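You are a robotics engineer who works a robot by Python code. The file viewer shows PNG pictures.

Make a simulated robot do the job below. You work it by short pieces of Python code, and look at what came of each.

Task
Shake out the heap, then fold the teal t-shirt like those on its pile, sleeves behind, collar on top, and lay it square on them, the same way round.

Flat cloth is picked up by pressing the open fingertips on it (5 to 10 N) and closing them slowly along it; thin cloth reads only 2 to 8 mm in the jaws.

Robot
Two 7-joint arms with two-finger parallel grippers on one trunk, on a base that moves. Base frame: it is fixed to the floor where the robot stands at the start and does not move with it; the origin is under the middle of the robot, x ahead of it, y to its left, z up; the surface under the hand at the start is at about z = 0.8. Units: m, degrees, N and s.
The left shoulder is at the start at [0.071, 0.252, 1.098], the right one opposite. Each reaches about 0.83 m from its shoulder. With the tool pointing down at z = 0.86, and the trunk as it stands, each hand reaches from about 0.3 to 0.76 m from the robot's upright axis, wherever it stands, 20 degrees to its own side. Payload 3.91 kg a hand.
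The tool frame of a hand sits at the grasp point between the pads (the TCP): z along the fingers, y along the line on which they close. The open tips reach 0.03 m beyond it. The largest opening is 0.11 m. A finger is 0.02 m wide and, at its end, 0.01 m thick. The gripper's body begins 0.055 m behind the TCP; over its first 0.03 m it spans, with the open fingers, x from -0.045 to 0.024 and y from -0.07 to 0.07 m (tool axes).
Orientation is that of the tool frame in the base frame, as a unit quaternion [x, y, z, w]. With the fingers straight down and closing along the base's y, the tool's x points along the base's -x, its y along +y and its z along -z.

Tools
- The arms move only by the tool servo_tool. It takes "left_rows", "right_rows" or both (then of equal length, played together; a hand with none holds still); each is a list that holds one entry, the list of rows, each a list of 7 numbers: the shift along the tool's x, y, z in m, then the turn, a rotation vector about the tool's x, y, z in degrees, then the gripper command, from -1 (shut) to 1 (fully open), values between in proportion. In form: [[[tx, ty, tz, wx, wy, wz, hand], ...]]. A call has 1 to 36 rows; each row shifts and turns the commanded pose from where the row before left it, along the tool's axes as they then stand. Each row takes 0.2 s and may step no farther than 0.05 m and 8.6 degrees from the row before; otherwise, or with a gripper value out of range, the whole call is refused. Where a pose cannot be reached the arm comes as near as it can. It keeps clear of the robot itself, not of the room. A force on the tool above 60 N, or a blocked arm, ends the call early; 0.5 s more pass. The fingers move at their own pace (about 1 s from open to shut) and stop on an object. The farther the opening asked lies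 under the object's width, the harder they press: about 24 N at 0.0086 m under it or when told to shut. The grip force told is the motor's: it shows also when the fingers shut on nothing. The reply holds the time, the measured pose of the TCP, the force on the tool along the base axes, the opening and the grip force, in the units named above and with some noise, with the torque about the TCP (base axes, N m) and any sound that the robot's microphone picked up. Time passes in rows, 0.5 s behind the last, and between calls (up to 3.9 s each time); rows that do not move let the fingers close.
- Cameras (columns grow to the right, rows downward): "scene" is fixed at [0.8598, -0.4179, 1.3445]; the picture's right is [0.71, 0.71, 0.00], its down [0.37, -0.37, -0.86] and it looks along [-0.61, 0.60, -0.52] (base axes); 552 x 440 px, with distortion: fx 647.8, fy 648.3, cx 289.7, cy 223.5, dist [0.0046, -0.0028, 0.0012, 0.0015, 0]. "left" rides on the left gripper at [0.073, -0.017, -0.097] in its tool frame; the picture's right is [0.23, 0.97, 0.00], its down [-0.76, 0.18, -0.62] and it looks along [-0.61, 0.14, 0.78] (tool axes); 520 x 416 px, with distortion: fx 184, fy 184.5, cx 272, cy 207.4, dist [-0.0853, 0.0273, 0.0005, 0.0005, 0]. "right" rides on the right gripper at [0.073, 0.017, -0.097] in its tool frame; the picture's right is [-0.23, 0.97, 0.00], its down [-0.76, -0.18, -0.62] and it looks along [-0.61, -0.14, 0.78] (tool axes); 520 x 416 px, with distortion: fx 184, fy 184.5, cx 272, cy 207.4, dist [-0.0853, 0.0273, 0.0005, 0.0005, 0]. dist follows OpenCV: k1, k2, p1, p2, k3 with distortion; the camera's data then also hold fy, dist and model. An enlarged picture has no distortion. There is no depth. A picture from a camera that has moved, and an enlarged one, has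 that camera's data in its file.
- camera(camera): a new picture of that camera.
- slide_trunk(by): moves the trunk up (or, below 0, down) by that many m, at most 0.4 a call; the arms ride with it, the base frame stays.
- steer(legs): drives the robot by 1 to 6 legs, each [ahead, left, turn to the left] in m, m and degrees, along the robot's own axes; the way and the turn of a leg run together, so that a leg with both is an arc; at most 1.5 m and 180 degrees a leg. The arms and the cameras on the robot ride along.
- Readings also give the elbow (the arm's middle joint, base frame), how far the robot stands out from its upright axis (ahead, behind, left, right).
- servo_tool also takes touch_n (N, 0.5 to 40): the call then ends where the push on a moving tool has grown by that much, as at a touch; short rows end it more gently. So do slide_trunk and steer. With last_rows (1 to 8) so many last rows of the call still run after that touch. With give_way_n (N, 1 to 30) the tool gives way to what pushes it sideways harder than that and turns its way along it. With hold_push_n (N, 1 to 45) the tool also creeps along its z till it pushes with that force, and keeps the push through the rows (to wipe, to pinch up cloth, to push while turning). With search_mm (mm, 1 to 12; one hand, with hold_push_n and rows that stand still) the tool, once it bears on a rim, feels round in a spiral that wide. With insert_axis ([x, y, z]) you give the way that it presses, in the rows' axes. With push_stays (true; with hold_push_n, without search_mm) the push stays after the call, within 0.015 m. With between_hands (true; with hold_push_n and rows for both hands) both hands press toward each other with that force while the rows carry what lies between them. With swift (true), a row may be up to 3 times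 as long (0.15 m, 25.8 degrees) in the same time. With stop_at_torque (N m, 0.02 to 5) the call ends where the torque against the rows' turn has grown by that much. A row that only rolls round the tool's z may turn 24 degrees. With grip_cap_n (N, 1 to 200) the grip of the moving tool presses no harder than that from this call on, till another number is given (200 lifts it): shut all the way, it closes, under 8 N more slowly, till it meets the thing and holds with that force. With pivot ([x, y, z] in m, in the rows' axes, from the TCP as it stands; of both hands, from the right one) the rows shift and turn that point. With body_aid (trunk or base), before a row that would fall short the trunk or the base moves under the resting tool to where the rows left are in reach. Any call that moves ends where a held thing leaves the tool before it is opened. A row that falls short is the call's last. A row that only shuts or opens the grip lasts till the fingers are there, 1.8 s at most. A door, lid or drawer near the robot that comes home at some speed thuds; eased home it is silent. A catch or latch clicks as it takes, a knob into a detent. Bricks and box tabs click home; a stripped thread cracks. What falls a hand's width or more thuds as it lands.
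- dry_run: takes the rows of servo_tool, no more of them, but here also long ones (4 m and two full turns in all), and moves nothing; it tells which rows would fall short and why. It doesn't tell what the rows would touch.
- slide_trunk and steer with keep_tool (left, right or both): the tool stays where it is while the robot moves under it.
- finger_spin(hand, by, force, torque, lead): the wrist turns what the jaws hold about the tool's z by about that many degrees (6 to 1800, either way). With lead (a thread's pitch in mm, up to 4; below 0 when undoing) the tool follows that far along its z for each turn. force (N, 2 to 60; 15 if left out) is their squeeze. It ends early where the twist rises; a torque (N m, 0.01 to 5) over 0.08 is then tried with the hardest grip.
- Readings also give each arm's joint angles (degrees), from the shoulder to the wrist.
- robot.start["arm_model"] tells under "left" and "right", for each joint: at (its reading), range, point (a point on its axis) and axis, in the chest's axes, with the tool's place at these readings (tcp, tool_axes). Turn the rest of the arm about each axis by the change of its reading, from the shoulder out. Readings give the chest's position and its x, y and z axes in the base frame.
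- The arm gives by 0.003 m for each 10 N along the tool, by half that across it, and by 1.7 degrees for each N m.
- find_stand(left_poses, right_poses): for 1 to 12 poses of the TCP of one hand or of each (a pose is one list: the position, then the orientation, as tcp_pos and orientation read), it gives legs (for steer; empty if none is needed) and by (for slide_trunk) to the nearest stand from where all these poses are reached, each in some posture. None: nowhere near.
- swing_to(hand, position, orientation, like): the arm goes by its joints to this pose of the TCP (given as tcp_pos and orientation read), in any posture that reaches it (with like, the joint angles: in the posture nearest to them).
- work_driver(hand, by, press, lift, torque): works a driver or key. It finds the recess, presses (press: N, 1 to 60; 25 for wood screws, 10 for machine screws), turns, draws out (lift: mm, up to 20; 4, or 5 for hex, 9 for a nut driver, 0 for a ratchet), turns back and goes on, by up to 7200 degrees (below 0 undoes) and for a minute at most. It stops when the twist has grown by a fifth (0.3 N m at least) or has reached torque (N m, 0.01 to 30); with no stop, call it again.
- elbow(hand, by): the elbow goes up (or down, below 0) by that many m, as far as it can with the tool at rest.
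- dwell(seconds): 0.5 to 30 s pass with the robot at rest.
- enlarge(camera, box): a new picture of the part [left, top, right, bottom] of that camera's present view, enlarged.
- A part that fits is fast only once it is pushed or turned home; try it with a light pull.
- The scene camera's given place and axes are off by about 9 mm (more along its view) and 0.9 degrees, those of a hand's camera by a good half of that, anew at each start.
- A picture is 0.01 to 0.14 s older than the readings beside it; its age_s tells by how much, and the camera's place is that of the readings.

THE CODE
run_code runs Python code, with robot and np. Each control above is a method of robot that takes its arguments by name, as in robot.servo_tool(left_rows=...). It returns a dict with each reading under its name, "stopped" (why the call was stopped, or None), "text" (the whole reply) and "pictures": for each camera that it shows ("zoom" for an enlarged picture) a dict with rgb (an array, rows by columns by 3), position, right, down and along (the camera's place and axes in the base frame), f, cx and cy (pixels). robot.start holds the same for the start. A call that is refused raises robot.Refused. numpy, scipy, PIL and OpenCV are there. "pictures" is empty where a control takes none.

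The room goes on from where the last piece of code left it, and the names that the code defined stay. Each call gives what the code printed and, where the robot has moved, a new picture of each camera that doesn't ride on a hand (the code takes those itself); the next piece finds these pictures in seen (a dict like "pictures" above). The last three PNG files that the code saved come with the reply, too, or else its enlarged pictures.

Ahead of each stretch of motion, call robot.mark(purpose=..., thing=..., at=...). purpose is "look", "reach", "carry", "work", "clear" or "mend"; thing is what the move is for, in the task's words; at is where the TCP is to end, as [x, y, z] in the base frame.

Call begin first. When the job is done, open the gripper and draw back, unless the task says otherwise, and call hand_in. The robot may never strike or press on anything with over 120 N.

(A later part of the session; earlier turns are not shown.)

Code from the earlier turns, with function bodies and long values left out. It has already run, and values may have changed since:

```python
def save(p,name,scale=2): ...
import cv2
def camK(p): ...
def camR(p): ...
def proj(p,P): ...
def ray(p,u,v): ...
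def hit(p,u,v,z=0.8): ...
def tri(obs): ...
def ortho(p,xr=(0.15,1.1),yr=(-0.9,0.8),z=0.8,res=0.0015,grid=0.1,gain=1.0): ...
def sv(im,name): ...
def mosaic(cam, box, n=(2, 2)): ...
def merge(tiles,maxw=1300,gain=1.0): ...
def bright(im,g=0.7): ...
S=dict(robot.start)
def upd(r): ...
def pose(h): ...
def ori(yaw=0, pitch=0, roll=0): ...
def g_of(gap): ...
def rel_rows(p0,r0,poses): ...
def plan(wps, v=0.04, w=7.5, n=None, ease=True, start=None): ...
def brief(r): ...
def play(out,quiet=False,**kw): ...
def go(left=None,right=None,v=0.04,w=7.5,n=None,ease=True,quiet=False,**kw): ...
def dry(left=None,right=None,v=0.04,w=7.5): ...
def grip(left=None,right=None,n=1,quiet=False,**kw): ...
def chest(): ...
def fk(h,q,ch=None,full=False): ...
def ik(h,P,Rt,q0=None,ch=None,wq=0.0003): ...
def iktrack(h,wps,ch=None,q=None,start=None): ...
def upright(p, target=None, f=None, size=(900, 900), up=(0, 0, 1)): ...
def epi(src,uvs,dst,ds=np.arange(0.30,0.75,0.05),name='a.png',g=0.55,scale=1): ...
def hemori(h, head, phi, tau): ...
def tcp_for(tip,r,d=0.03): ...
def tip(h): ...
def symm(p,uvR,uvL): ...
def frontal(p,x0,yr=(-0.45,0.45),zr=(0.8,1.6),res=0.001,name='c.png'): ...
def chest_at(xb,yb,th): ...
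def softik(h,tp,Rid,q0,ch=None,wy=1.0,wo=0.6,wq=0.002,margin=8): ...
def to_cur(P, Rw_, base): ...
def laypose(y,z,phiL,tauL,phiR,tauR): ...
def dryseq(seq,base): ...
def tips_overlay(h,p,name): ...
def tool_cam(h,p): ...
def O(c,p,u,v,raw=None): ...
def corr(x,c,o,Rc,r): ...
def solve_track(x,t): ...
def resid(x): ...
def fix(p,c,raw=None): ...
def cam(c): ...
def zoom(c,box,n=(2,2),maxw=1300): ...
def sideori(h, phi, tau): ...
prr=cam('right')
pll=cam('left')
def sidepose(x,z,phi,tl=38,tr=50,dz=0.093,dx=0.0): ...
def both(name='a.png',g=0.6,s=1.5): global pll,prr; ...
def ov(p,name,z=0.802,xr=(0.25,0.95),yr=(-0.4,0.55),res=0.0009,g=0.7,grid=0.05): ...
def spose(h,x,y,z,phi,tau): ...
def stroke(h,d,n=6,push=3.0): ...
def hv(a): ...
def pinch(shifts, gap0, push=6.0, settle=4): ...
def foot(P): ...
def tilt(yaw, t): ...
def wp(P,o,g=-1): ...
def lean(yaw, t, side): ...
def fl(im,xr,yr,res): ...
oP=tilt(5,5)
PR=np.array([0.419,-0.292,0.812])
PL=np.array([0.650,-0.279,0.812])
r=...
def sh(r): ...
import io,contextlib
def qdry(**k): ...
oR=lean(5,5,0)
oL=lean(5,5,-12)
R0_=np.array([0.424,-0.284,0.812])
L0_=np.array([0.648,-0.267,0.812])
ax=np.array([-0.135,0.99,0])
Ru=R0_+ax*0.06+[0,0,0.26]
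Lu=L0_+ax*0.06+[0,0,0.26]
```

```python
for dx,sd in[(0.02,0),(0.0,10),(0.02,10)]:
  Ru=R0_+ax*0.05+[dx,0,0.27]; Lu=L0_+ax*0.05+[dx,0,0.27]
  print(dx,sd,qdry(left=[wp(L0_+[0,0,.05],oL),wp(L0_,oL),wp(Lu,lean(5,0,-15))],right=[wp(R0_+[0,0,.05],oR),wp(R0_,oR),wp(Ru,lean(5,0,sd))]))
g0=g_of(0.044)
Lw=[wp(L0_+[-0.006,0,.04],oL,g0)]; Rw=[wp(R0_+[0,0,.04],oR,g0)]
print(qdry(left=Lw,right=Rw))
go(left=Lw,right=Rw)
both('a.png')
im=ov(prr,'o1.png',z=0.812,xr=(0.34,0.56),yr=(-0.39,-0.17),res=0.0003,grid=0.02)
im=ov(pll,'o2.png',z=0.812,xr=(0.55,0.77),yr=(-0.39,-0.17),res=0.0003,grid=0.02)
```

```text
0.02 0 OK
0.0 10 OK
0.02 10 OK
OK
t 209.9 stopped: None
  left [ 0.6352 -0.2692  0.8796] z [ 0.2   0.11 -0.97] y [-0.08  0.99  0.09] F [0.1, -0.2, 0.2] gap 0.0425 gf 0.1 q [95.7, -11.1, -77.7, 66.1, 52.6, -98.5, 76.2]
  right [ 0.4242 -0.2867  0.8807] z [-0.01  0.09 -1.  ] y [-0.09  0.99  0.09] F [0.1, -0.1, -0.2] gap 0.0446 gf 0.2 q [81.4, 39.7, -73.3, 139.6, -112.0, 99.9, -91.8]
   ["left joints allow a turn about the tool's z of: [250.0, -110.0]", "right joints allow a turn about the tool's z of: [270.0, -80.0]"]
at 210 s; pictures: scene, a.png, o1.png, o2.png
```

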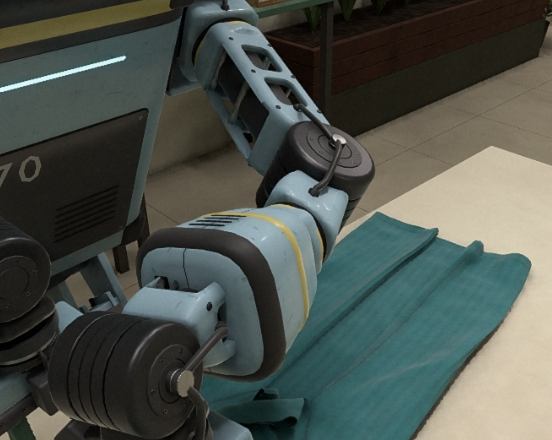

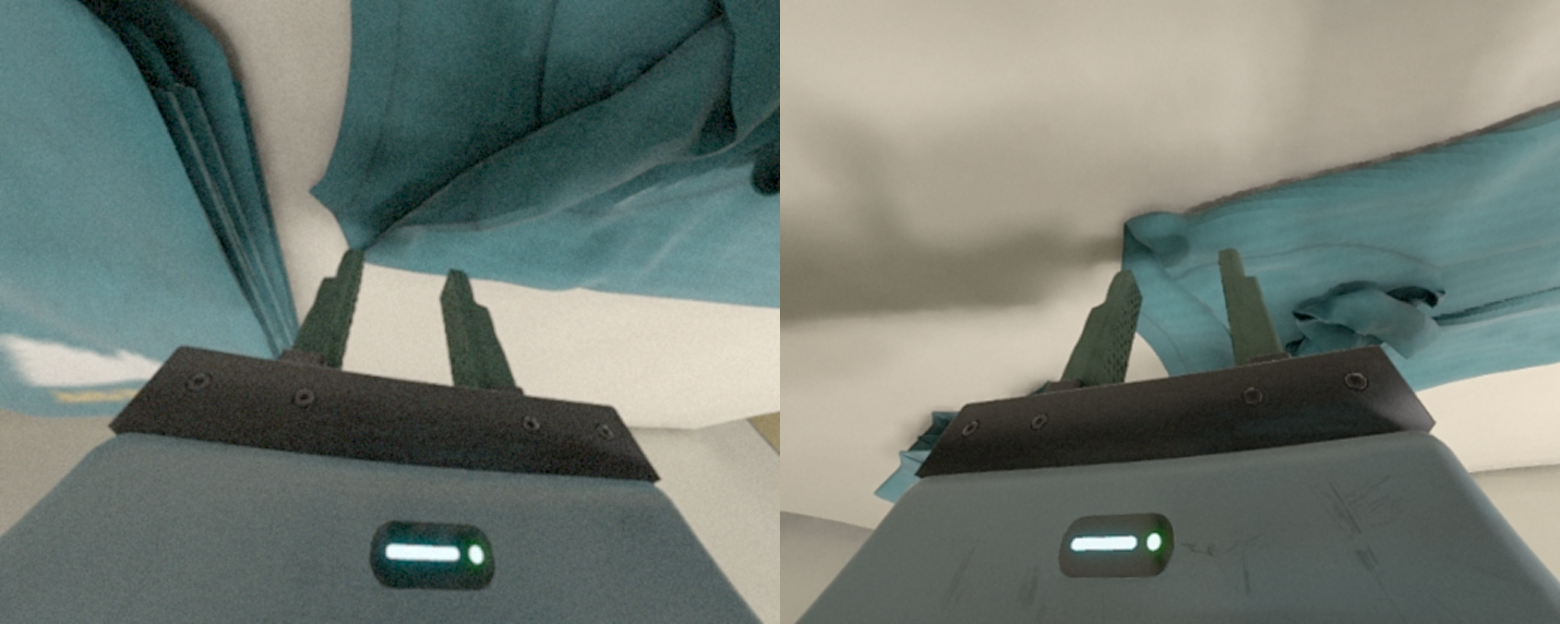

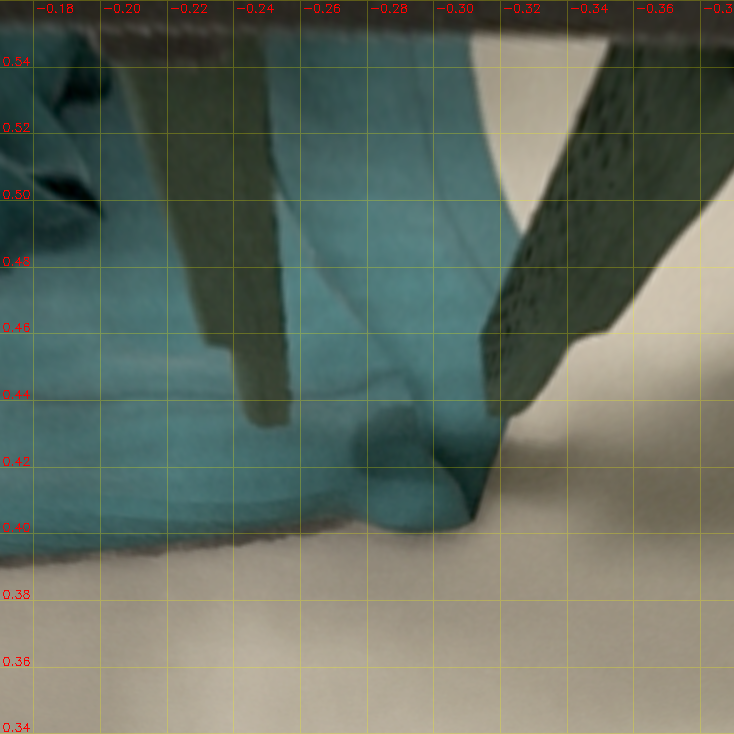

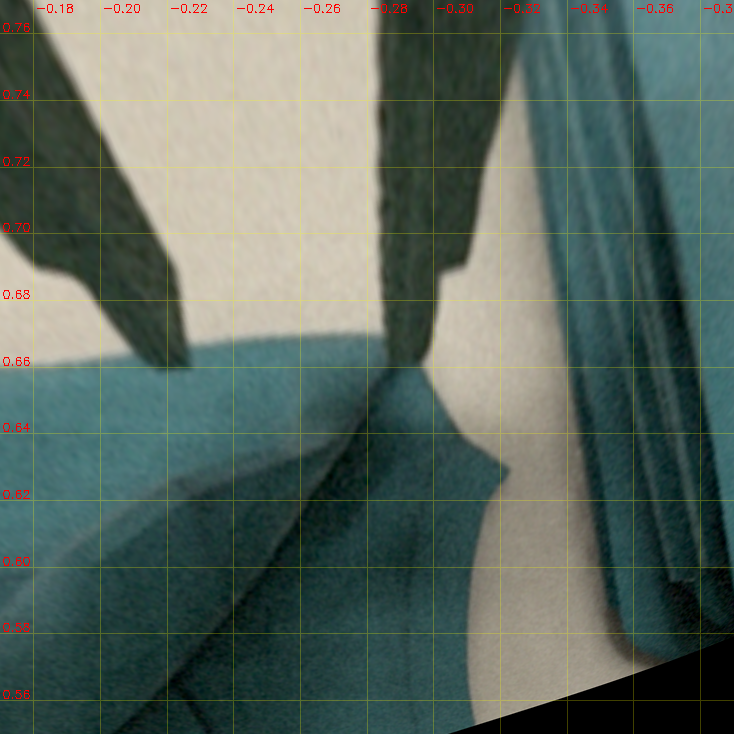

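```python
g0=g_of(0.05)
R0_=np.array([0.419,-0.296,0.812]); L0_=np.array([0.651,-0.278,0.814])
robot.mark(purpose='reach',thing='teal t-shirt (shoulder corners)',at=list(tcp_for(R0_,oR)))
Lw=[wp(L0_,oL,g0)]; Rw=[wp(R0_,oR,g0)]
print(qdry(left=[wp(L0_-[0,0,0.012],oL,g0)],right=[wp(R0_-[0,0,0.012],oR,g0)]))
go(left=Lw,right=Rw,v=0.018)
pinch({'left':[0,0,0],'right':[0,0,0]},gap0=0.05,push=6)
both('a.png')
```

```text
OK
t 211.3 stopped: None
  left [ 0.6453 -0.2815  0.843 ] z [ 0.2   0.1  -0.97] y [-0.09  0.99  0.09] F [0.2, -0.3, 0.2] gap 0.0504 gf 0.1 q [93.3, -14.7, -79.3, 57.2, 50.0, -92.9, 73.8]
  right [ 0.4189 -0.2987  0.8422] z [-0.01  0.09 -1.  ] y [-0.09  0.99  0.09] F [0.1, -0.1, -0.1] gap 0.0508 gf 0.1 q [77.0, 42.9, -76.8, 138.4, -118.5, 95.8, -95.3]
   ["left joints allow a turn about the tool's z of: [250.0, -100.0]", "right joints allow a turn about the tool's z of: [280.0, -80.0]"]
t 220.1 stopped: None
  left [ 0.6475 -0.2802  0.8349] z [ 0.2   0.1  -0.97] y [-0.09  0.99  0.08] F [-0.3, 0.1, 6.2] gap 0.0088 gf 8.0 q [92.5, -14.7, -79.3, 56.2, 49.5, -91.7, 72.8]
  right [ 0.419  -0.2973  0.8355] z [-0.    0.09 -1.  ] y [-0.09  0.99  0.09] F [0.4, 1.9, 6.5] gap 0.0074 gf 4.6 q [76.2, 43.0, -77.5, 138.0, -120.3, 94.8, -95.9]
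   ["left joints allow a turn about the tool's z of: [250.0, -100.0]", "right joints allow a turn about the tool's z of: [280.0, -80.0]"]
[array([ 0.6535, -0.2773,  0.8057]), array([ 0.4189, -0.2947,  0.8056])]
at 220 s; pictures: scene, a.png
```

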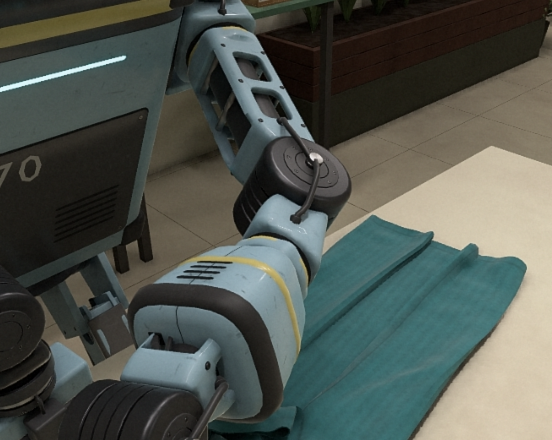

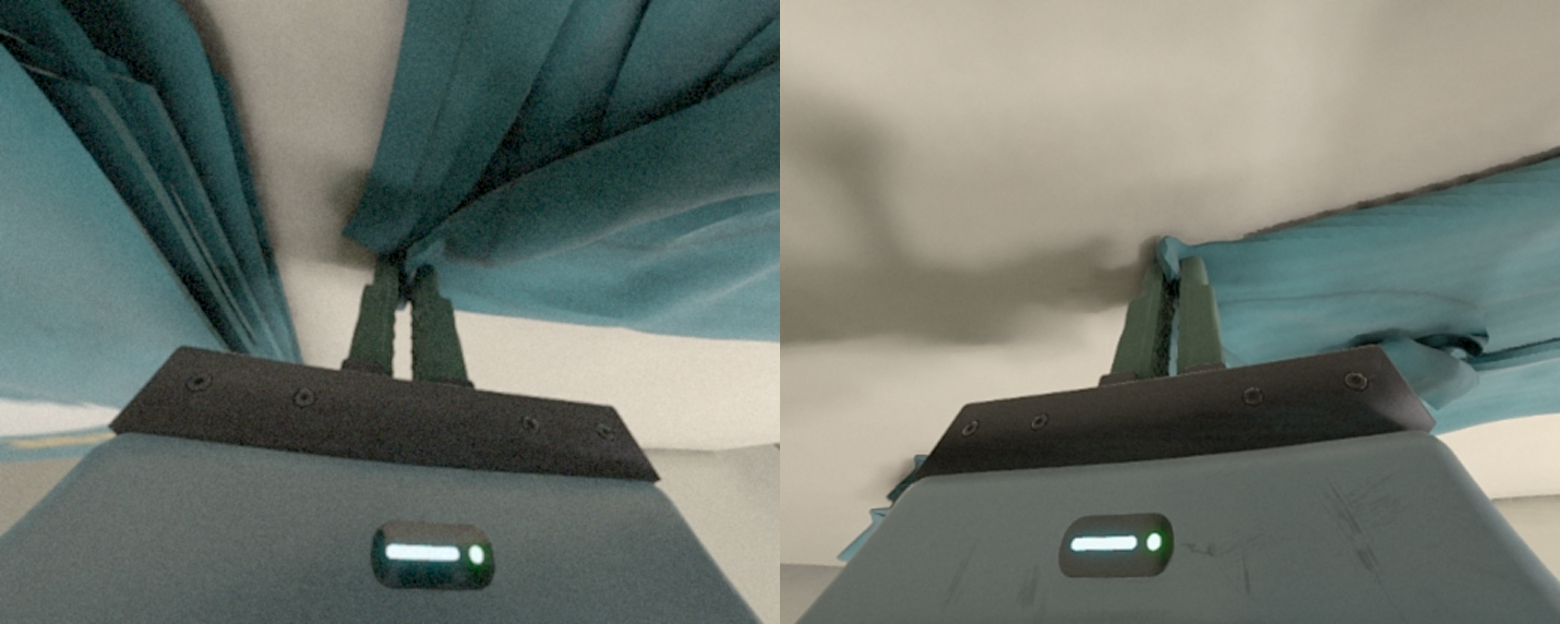

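```python
R0_=tip('right'); L0_=tip('left')
Ru=R0_+ax*0.06+[0.022,0,0.255]; Lu=L0_+ax*0.06+[0.022,0,0.255]
robot.mark(purpose='work',thing='teal t-shirt (fold in half)',at=list(tcp_for(Ru,lean(5,0,0))))
Lw=[wp(L0_+ax*0.012+[0,0,0.06],oL),wp(Lu,lean(5,0,-15))]; Rw=[wp(R0_+ax*0.012+[0,0,0.06],oR),wp(Ru,lean(5,0,0))]
s_=qdry(left=Lw,right=Rw); print(s_)
if s_=='OK':
    go(left=Lw,right=Rw,v=0.03)
    both('a.png'); ps=cam('scene'); im=ov(ps,'o2.png',z=0.808,xr=(0.25,0.8),yr=(-0.3,0.45),res=0.0008)
```

```text
OK
t 222.8 stopped: None
  left [ 0.661  -0.2196  1.0861] z [ 0.25  0.03 -0.97] y [-0.09  1.    0.01] F [-0.7, 0.4, 0.2] gap 0.0074 gf 5.2 q [121.4, -1.3, -74.6, 73.9, 75.8, -103.8, 77.0]
  right [ 0.4354 -0.2356  1.0874] z [-0.01 -0.   -1.  ] y [-0.09  1.    0.  ] F [0.5, -0.1, -0.7] gap 0.0065 gf 2.7 q [127.7, 26.0, -74.4, 127.5, -68.4, 99.5, -80.2]
   ["left joints allow a turn about the tool's z of: [250.0, -100.0]", "right joints allow a turn about the tool's z of: [270.0, -90.0]"]
at 224 s; pictures: scene, a.png, o2.png
```

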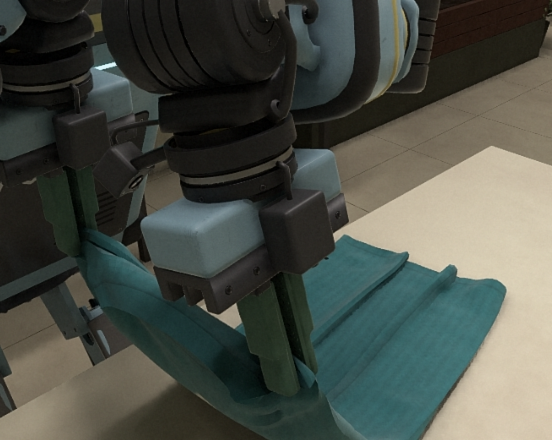

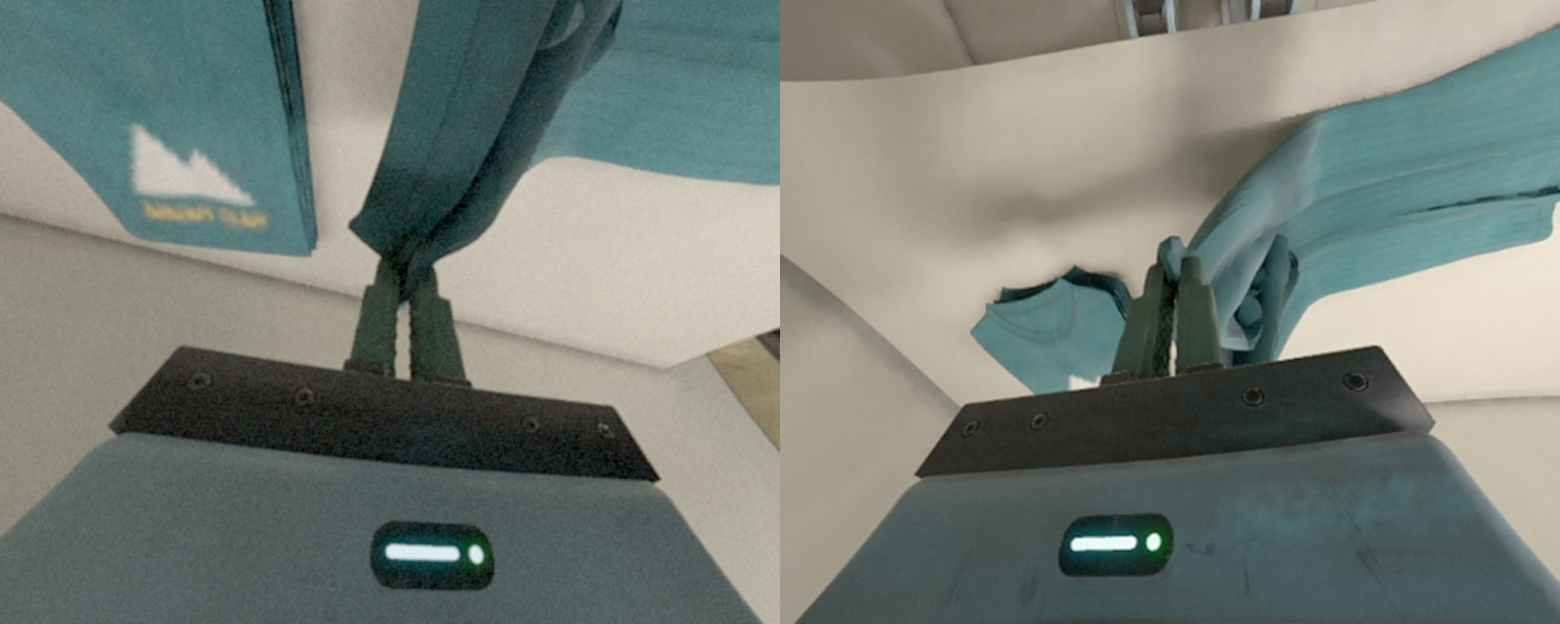

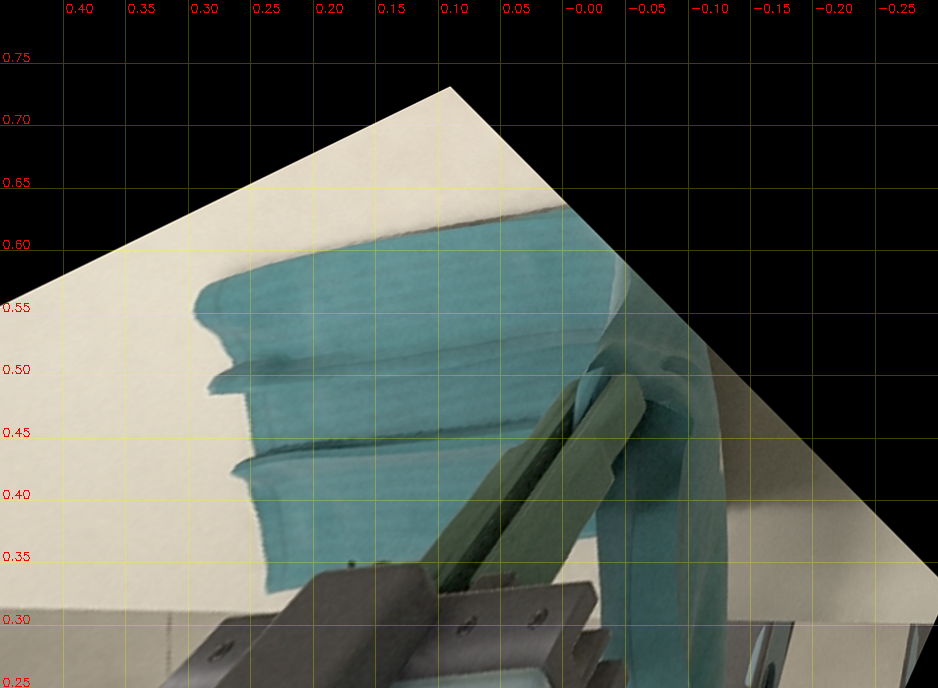

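```python
robot.mark(purpose='work',thing='teal t-shirt (fold in half)',at=[0.347,0.2,0.86])
r=upd(robot.steer(legs=[[-0.055,0.225,0]])); brief(r); print(S['robot x, y, heading'],tip('left'),tip('right'))
both('a.png'); ps=cam('scene'); im=ov(ps,'o2.png',z=0.808,xr=(0.25,0.8),yr=(-0.3,0.45),res=0.0008)
im=ov(prr,'o1.png',z=0.808,xr=(0.25,0.8),yr=(-0.3,0.45),res=0.0008)
```

```text
t 226.3 stopped: None
  left [0.6049 0.004  1.0871] z [ 0.25  0.03 -0.97] y [-0.09  1.    0.01] F [-0.2, -0.3, -0.1] gap 0.0074 gf 5.9 q [121.4, -1.3, -74.6, 73.9, 75.8, -103.8, 77.1]
  right [ 0.3793 -0.0117  1.0876] z [-0.01 -0.   -1.  ] y [-0.09  1.    0.  ] F [0.5, 0.1, -0.9] gap 0.0065 gf 2.8 q [127.6, 25.9, -74.4, 127.5, -68.4, 99.5, -80.3]
[0.0666, 0.061, -0.0] [0.61253668 0.0049862  1.05810502] [ 0.37912019 -0.0117081   1.05760054]
at 228 s; pictures: scene, a.png, o2.png, o1.png
```

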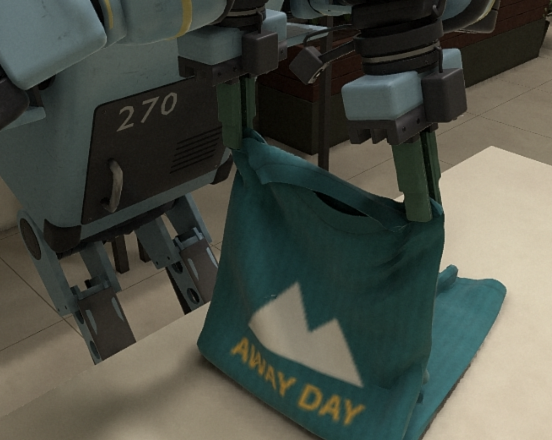

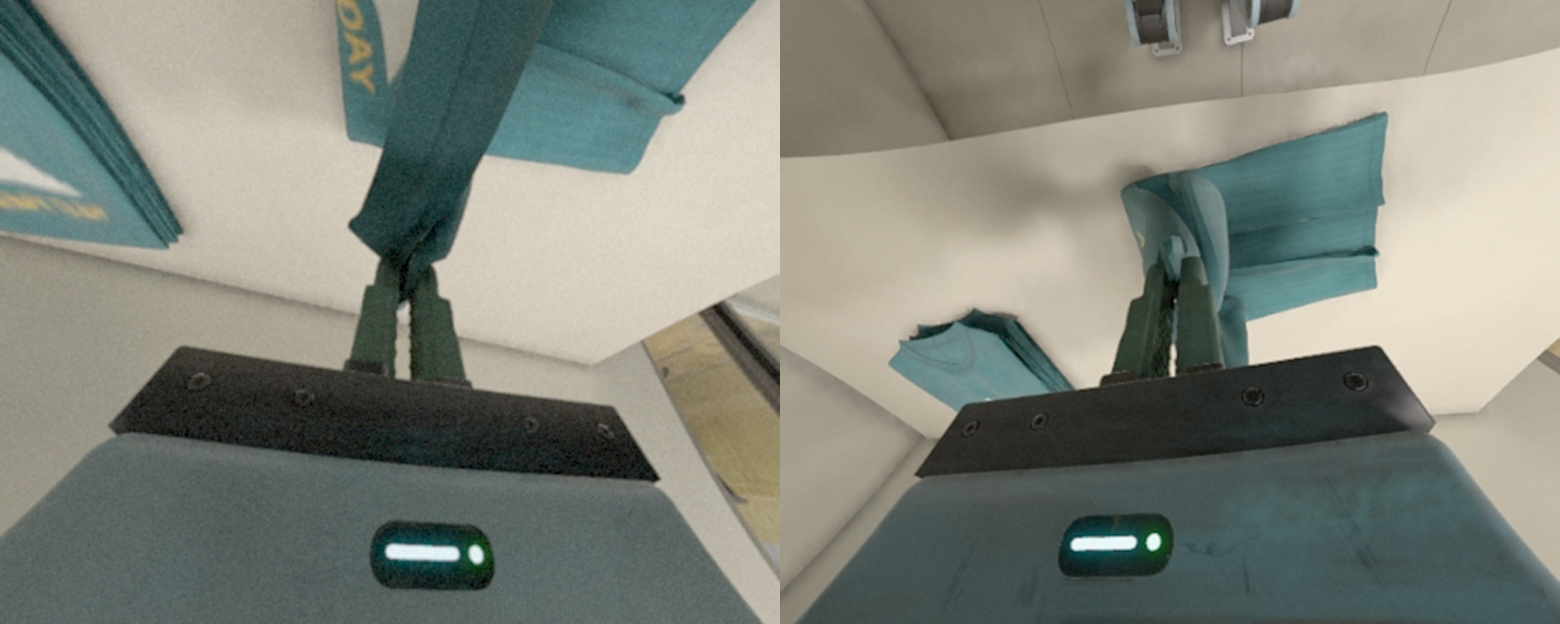

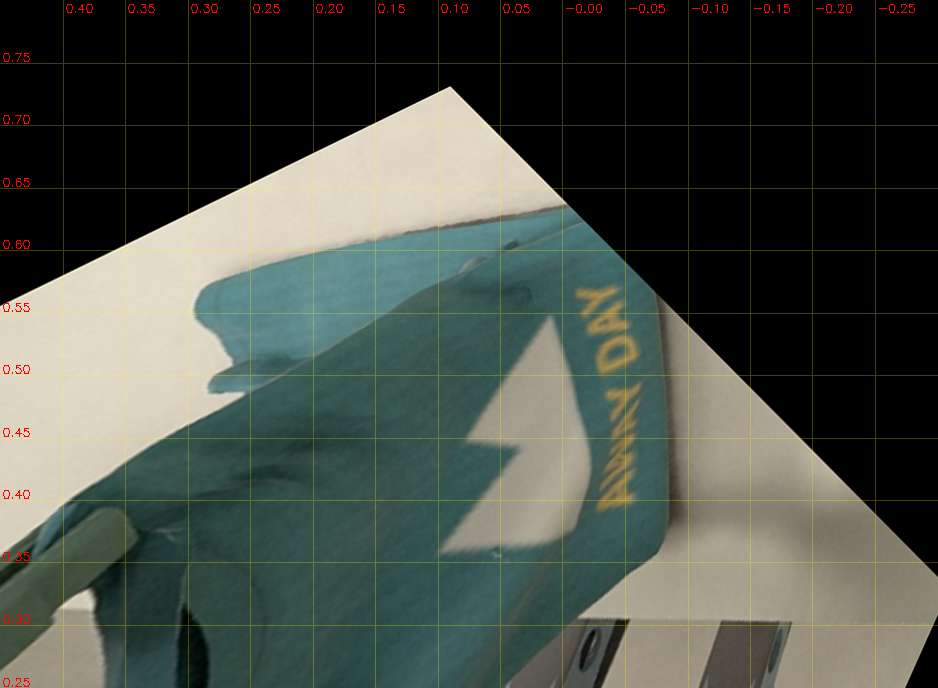

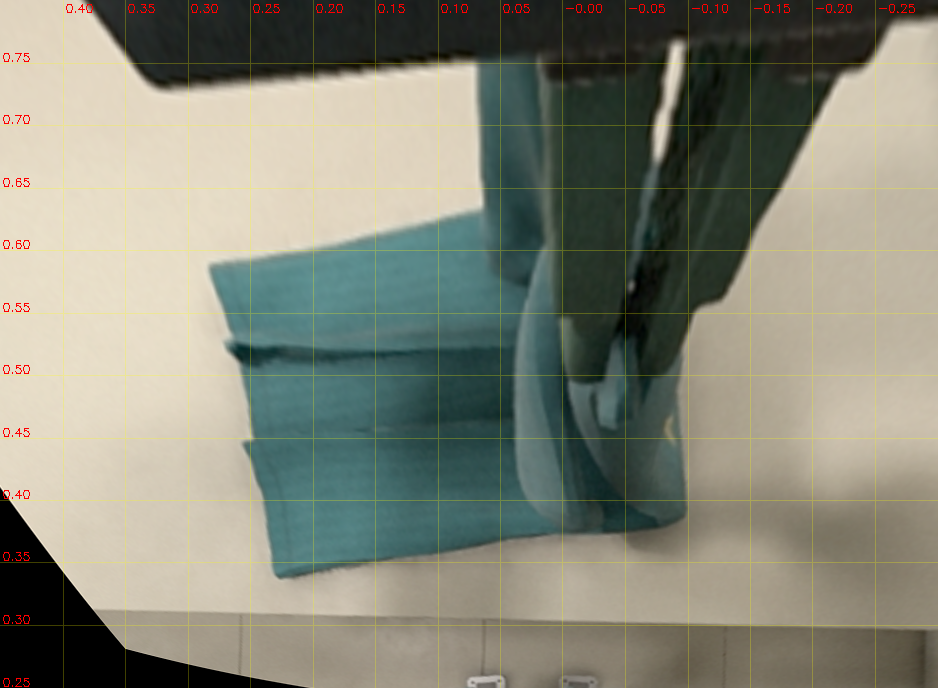

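```python
Re=np.array([0.352,0.196,0.825]); Le=np.array([0.584,0.226,0.83])
Rm=Re-ax*0.04+[0,0,0.05]; Lm=Le-ax*0.04+[0,0,0.05]
for tE in(-25,-20,-15,-10,-5,0):
    oRe=lean(7,tE,0); oLe=lean(7,tE,-10)
    s_=qdry(left=[wp(Lm,oLe),wp(Le+ax*0.05,oLe)],right=[wp(Rm,oRe),wp(Re+ax*0.05,oRe)]); print(tE,s_[:150])
    s2=qdry(left=[wp(Lm,oLe),wp(Le,oLe)],right=[wp(Rm,oRe),wp(Re,oRe)]); print('   ',s2[:150])
```

```text
-25 right hand would fall short: row 7, 8, 9, 10, 11 (row 7: the arm would meet the robot's body; short by 0.012 m and 1.0 degrees; no clear posture reach
    right hand would fall short: row 8, 9, 10 (row 8: the arm would meet the robot's body; short by 0.037 m and 2.0 degrees; no clear posture reaches the 
-20 right hand would fall short: row 8, 9, 10, 11 (row 8: the arm would meet the robot's body; short by 0.012 m and 0.0 degrees; no clear posture reaches 
    right hand would fall short: row 8, 9, 10 (row 8: the arm would meet the robot's body; short by 0.01 m and 0.0 degrees; no clear posture reaches the l
-15 right hand would fall short: row 9, 10, 11 (row 9: the arm would meet the robot's body; short by 0.029 m and 0.0 degrees; no clear posture reaches the
    right hand would fall short: row 9, 10 (row 9: the arm would meet the robot's body; short by 0.01 m and 0.0 degrees; no clear posture reaches the last
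-10 right hand would fall short: row 9, 10, 11 (row 9: the arm would meet the robot's body; short by 0.009 m and 0.0 degrees; no clear posture reaches the
    OK
-5 right hand would fall short: row 10 (row 10: the arm would meet the robot's body; short by 0.027 m and 0.0 degrees; no clear posture reaches the last 
    OK
0 right hand would fall short: row 11 (row 11: the arm would meet the robot's body; short by 0.013 m and 0.0 degrees; the last pose is in reach with the
    OK
at 229 s; pictures: scene
```

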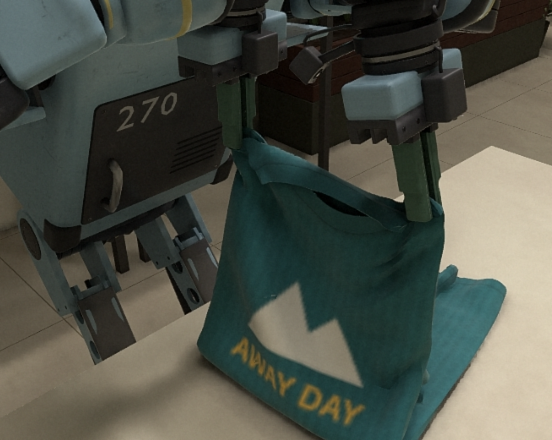

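```python
for sd in(0,12,24,-12):
  for tE in(-25,-15,0):
    oRe=lean(7,tE,sd); oLe=lean(7,tE,-10)
    s_=qdry(left=[wp(Lm,oLe),wp(Le+ax*0.04,oLe)],right=[wp(Rm,oRe),wp(Re+ax*0.04,oRe)]); print(sd,tE,s_[:120])
print(S['right_elbow'],S['left_elbow'],S['chest position'])
for b in[(0.04,0.13,0),(0.06,0.16,0),(0.03,0.16,0)]:
  for tE in(-30,-20):
    f=lambda P,o:wp(*to_cur(P,o,b)); oRe=lean(7,tE,0); oLe=lean(7,tE,-10)
    print(b,tE,qdry(left=[f(Lm,oLe),f(Le+ax*0.04,oLe)],right=[f(Rm,oRe),f(Re+ax*0.04,oRe)])[:120])
```

```text
0 -25 right hand would fall short: row 8, 9, 10, 11 (row 8: the arm would meet the robot's body; short by 0.024 m and 1.0 degr
0 -15 right hand would fall short: row 9, 10, 11 (row 9: the arm would meet the robot's body; short by 0.037 m and 0.0 degrees
0 0 OK
12 -25 right hand would fall short: row 8, 9, 10, 11 (row 8: the arm would meet the robot's body; short by 0.035 m and 2.0 degr
12 -15 right hand would fall short: row 9, 10, 11 (row 9: the arm would meet the robot's body; short by 0.025 m and 0.0 degrees
12 0 OK
24 -25 right hand would fall short: row 8, 9, 10, 11 (row 8: the arm would meet the robot's body; short by 0.025 m and 2.0 degr
24 -15 right hand would fall short: row 9, 10, 11 (row 9: the arm would meet the robot's body; short by 0.023 m and 0.0 degrees
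24 0 OK
-12 -25 right hand would fall short: row 8, 9, 10, 11 (row 8: the arm would meet the robot's body; short by 0.037 m and 2.0 degr
-12 -15 right hand would fall short: row 9, 10, 11 (row 9: the arm would meet the robot's body; short by 0.037 m and 0.0 degrees
-12 0 OK
[0.4309, -0.309, 1.2159] [0.4561, 0.278, 1.1852] [0.1085, 0.0614, 1.1543]
(0.04, 0.13, 0) -30 right hand would fall short: row 9, 10 (row 9: the arm would meet the robot's body; short by 0.029 m and 0.0 degrees; no
(0.04, 0.13, 0) -20 OK
(0.06, 0.16, 0) -30 right hand would fall short: row 10 (row 10: the arm would meet the robot's body; short by 0.011 m and 0.0 degrees; no c
(0.06, 0.16, 0) -20 OK
(0.03, 0.16, 0) -30 right hand would fall short: row 10 (row 10: the arm would meet the robot's body; short by 0.005 m and 0.0 degrees; the 
(0.03, 0.16, 0) -20 OK
at 229 s; pictures: scene
```

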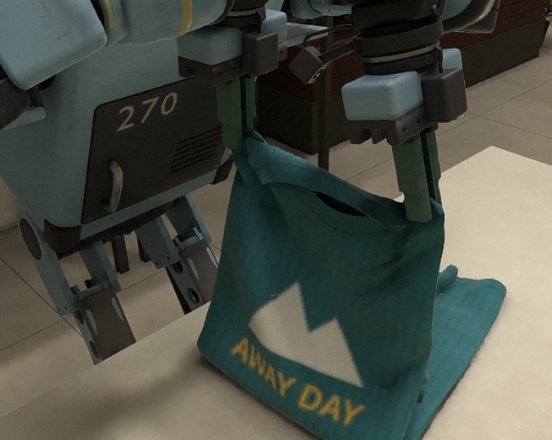

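```python
oRe=lean(7,0,0); oLe=lean(7,-12,-8)
robot.mark(purpose='work',thing='teal t-shirt (fold in half)',at=list(tcp_for(Re,oRe)))
go(left=[wp(Lm,oLe)],right=[wp(Rm,oRe)],v=0.028)
both('a.png'); ps=cam('scene')
im=ov(prr,'o1.png',z=0.808,xr=(0.26,0.56),yr=(-0.05,0.35),res=0.0005,grid=0.02)
im=ov(pll,'o2.png',z=0.812,xr=(0.42,0.72),yr=(-0.05,0.35),res=0.0005,grid=0.02)
```

```text
t 231.4 stopped: None
  left [0.5835 0.1926 0.9089] z [ 0.17 -0.19 -0.97] y [-0.12  0.97 -0.21] F [0.0, 0.0, -0.1] gap 0.0074 gf 5.4 q [98.7, 37.6, -76.9, 105.1, 73.1, -81.6, 73.1]
  right [0.3568 0.1568 0.9056] z [-0.  0. -1.] y [-0.12  0.99  0.  ] F [0.4, -0.2, -0.5] gap 0.0065 gf 3.1 q [112.4, -4.3, -96.2, 109.4, -95.3, 85.5, -72.9]
   ["left joints allow a turn about the tool's z of: [240.0, -100.0]", "right joints allow a turn about the tool's z of: [250.0, -100.0]"]
at 232 s; pictures: scene, a.png, o1.png, o2.png
```

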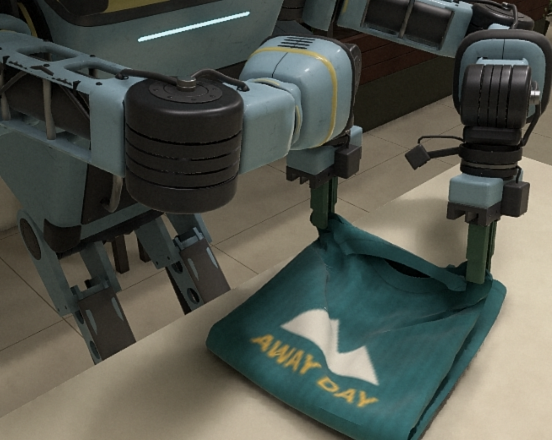

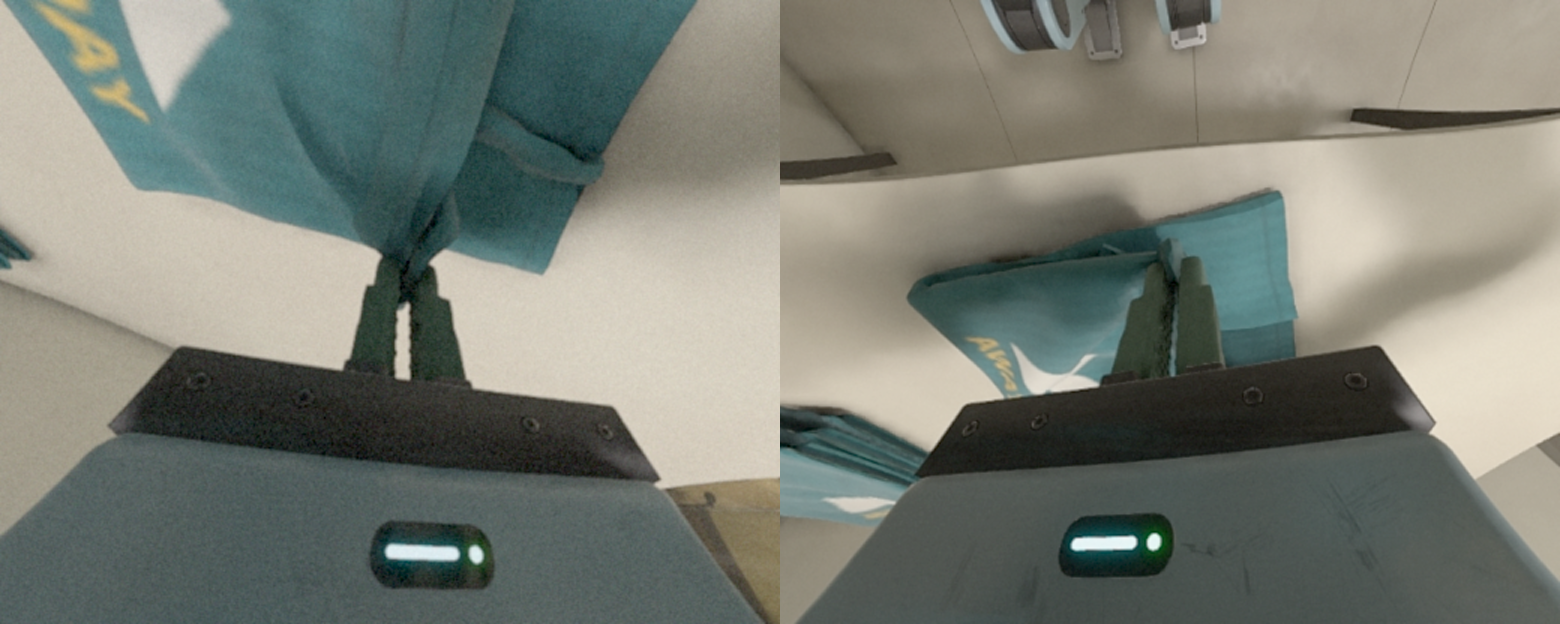

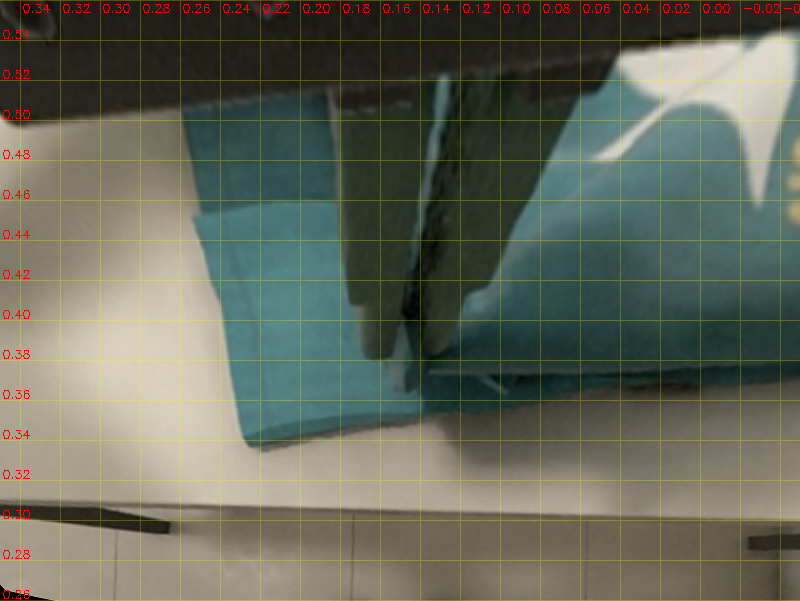

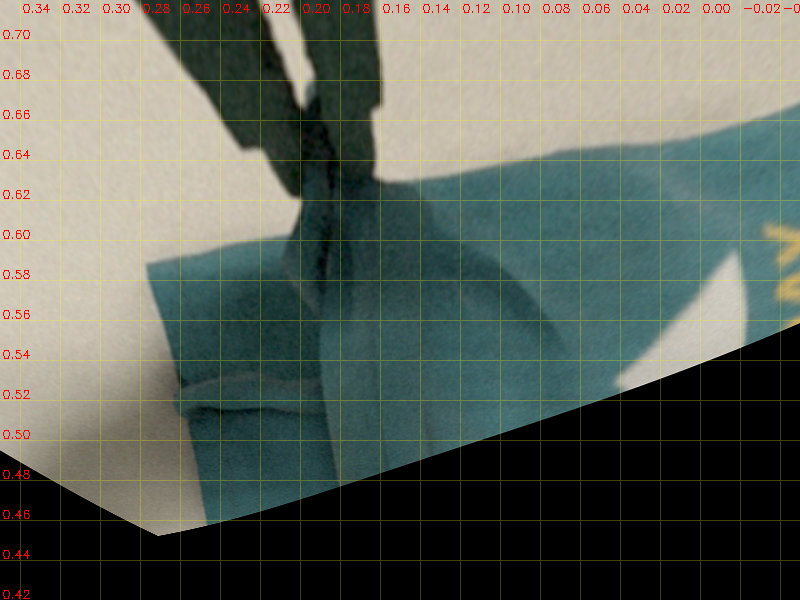

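```python
Re=np.array([0.355,0.195,0.826]); Le=np.array([0.585,0.235,0.833])
oRe=lean(9,-3,0); oLe=lean(9,-25,-6)
gap=0.055; a9=hv(99)
Lw=[wp(Le,oLe)]; Rw=[wp(Re,oRe)]
Lo=[wp(Le+a9*0.024+[0,0,0.012],oLe,g_of(gap))]; Ro=[wp(Re+a9*0.024+[0,0,0.002],oRe,g_of(gap))]
s_=qdry(left=Lw+Lo,right=Rw+Ro); print(s_)
if s_=='OK':
    go(left=Lw,right=Rw,v=0.02)
    robot.mark(purpose='clear',thing='teal t-shirt',at=list(Ro[0][0]))
    go(left=Lo,right=Ro,n=5)
    both('a.png')
    z=zoom('scene',[190,170,530,440]); sv(bright(z['rgb'],0.75),'z.png')
```

```text
OK
t 233.2 stopped: None
  left [0.5801 0.2471 0.86  ] z [ 0.16 -0.4  -0.9 ] y [-0.14  0.89 -0.42] F [0.1, -0.1, 0.4] gap 0.0074 gf 5.0 q [87.6, 49.5, -72.6, 104.7, 78.7, -65.4, 61.1]
  right [0.3547 0.1966 0.8559] z [ 0.01 -0.05 -1.  ] y [-0.15  0.99 -0.05] F [0.5, -0.5, 0.7] gap 0.0068 gf 3.5 q [108.2, -13.0, -101.6, 97.6, -98.1, 84.2, -76.7]
   ["left joints allow a turn about the tool's z of: [230.0, -110.0]", "right joints allow a turn about the tool's z of: [260.0, -90.0]"]
t 234.6 stopped: None
  left [0.5763 0.2707 0.8717] z [ 0.17 -0.39 -0.9 ] y [-0.14  0.9  -0.42] F [0.2, 0.3, 0.2] gap 0.0553 gf 0.1 q [87.8, 53.2, -71.2, 106.4, 80.6, -66.1, 59.0]
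  right [0.3511 0.2205 0.8572] z [ 0.01 -0.06 -1.  ] y [-0.16  0.99 -0.06] F [-0.1, -0.2, -0.3] gap 0.0547 gf 0.1 q [107.8, -17.3, -101.3, 92.5, -97.6, 84.8, -77.7]
   ["left joints allow a turn about the tool's z of: [230.0, -110.0]", "right joints allow a turn about the tool's z of: [260.0, 0.0]"]
at 235 s; pictures: scene, a.png, z.png
```

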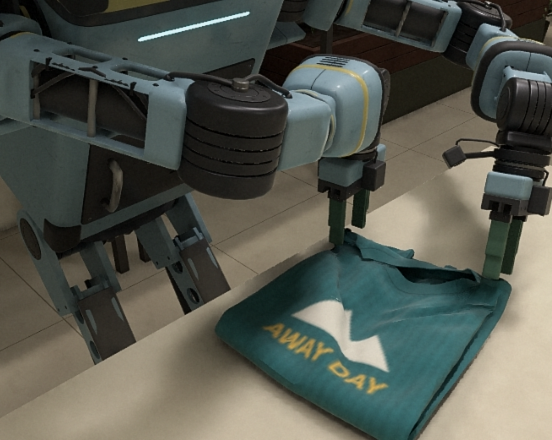

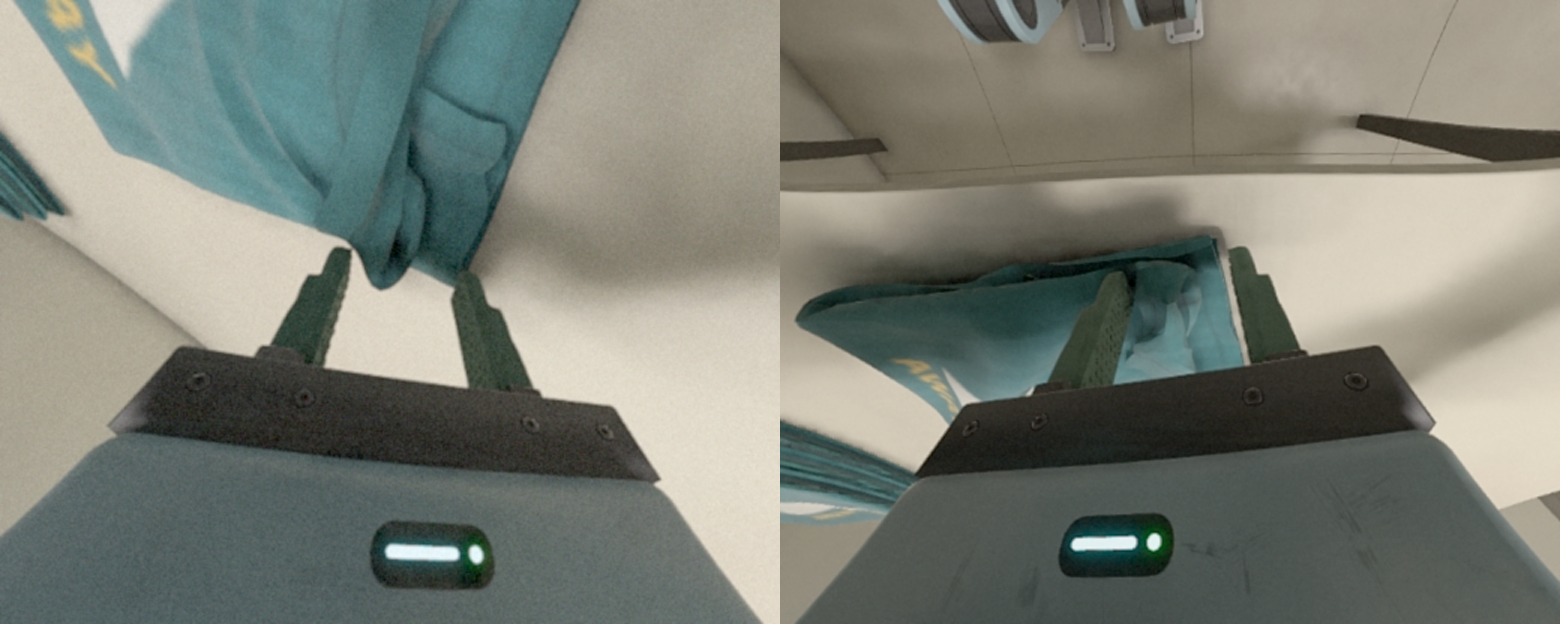

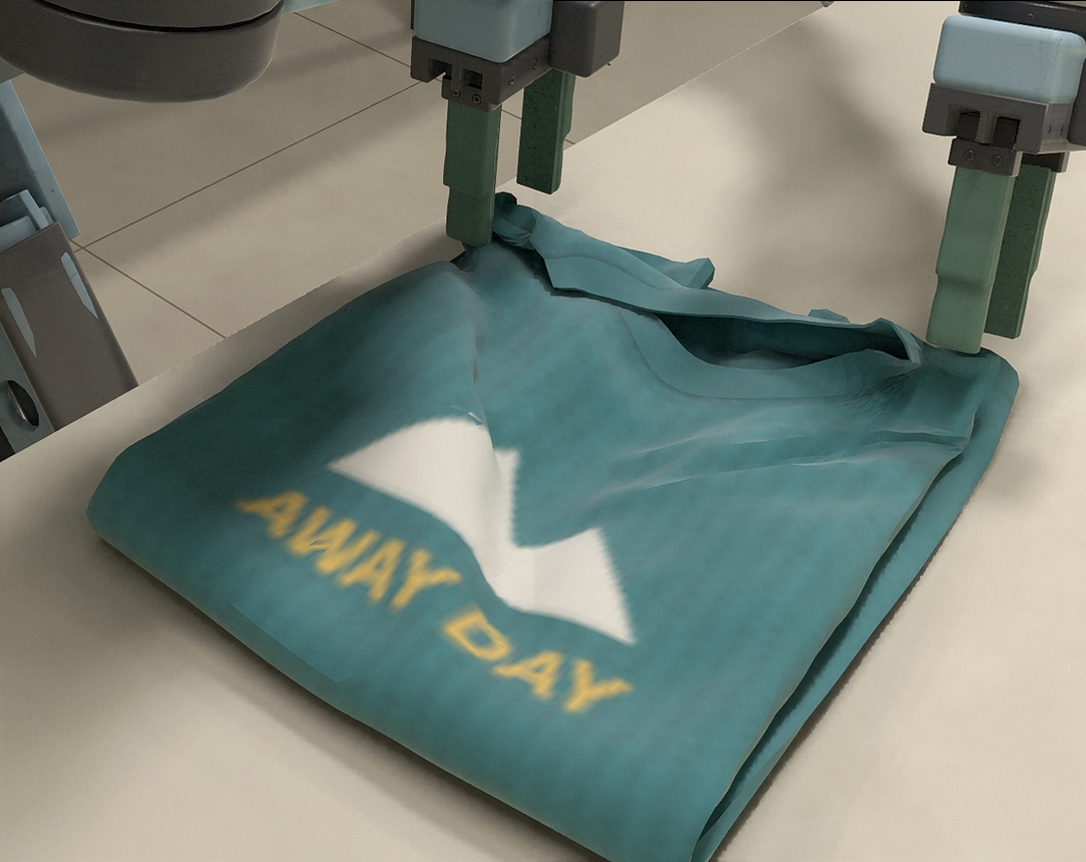

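```python
z1=zoom('scene',[310,210,420,298]); z2=zoom('scene',[410,240,520,328])
sv(np.hstack([cv2.resize(bright(z1['rgb'],0.7),(800,640)),cv2.resize(bright(z2['rgb'],0.7),(800,640))]),'z.png')
zr=zoom('right',[0,110,340,280],n=(3,2)); sv(bright(zr['rgb'],0.6),'zr.png')
zl=zoom('left',[130,0,400,216],n=(2,2)); sv(bright(zl['rgb'],0.6),'zl.png')
print(zr['rgb'].shape,zl['rgb'].shape,z1['rgb'].shape)
```

```text
(702, 1300, 3) (813, 1037, 3) (832, 1039, 3)
at 235 s; pictures: z.png, zr.png, zl.png
```

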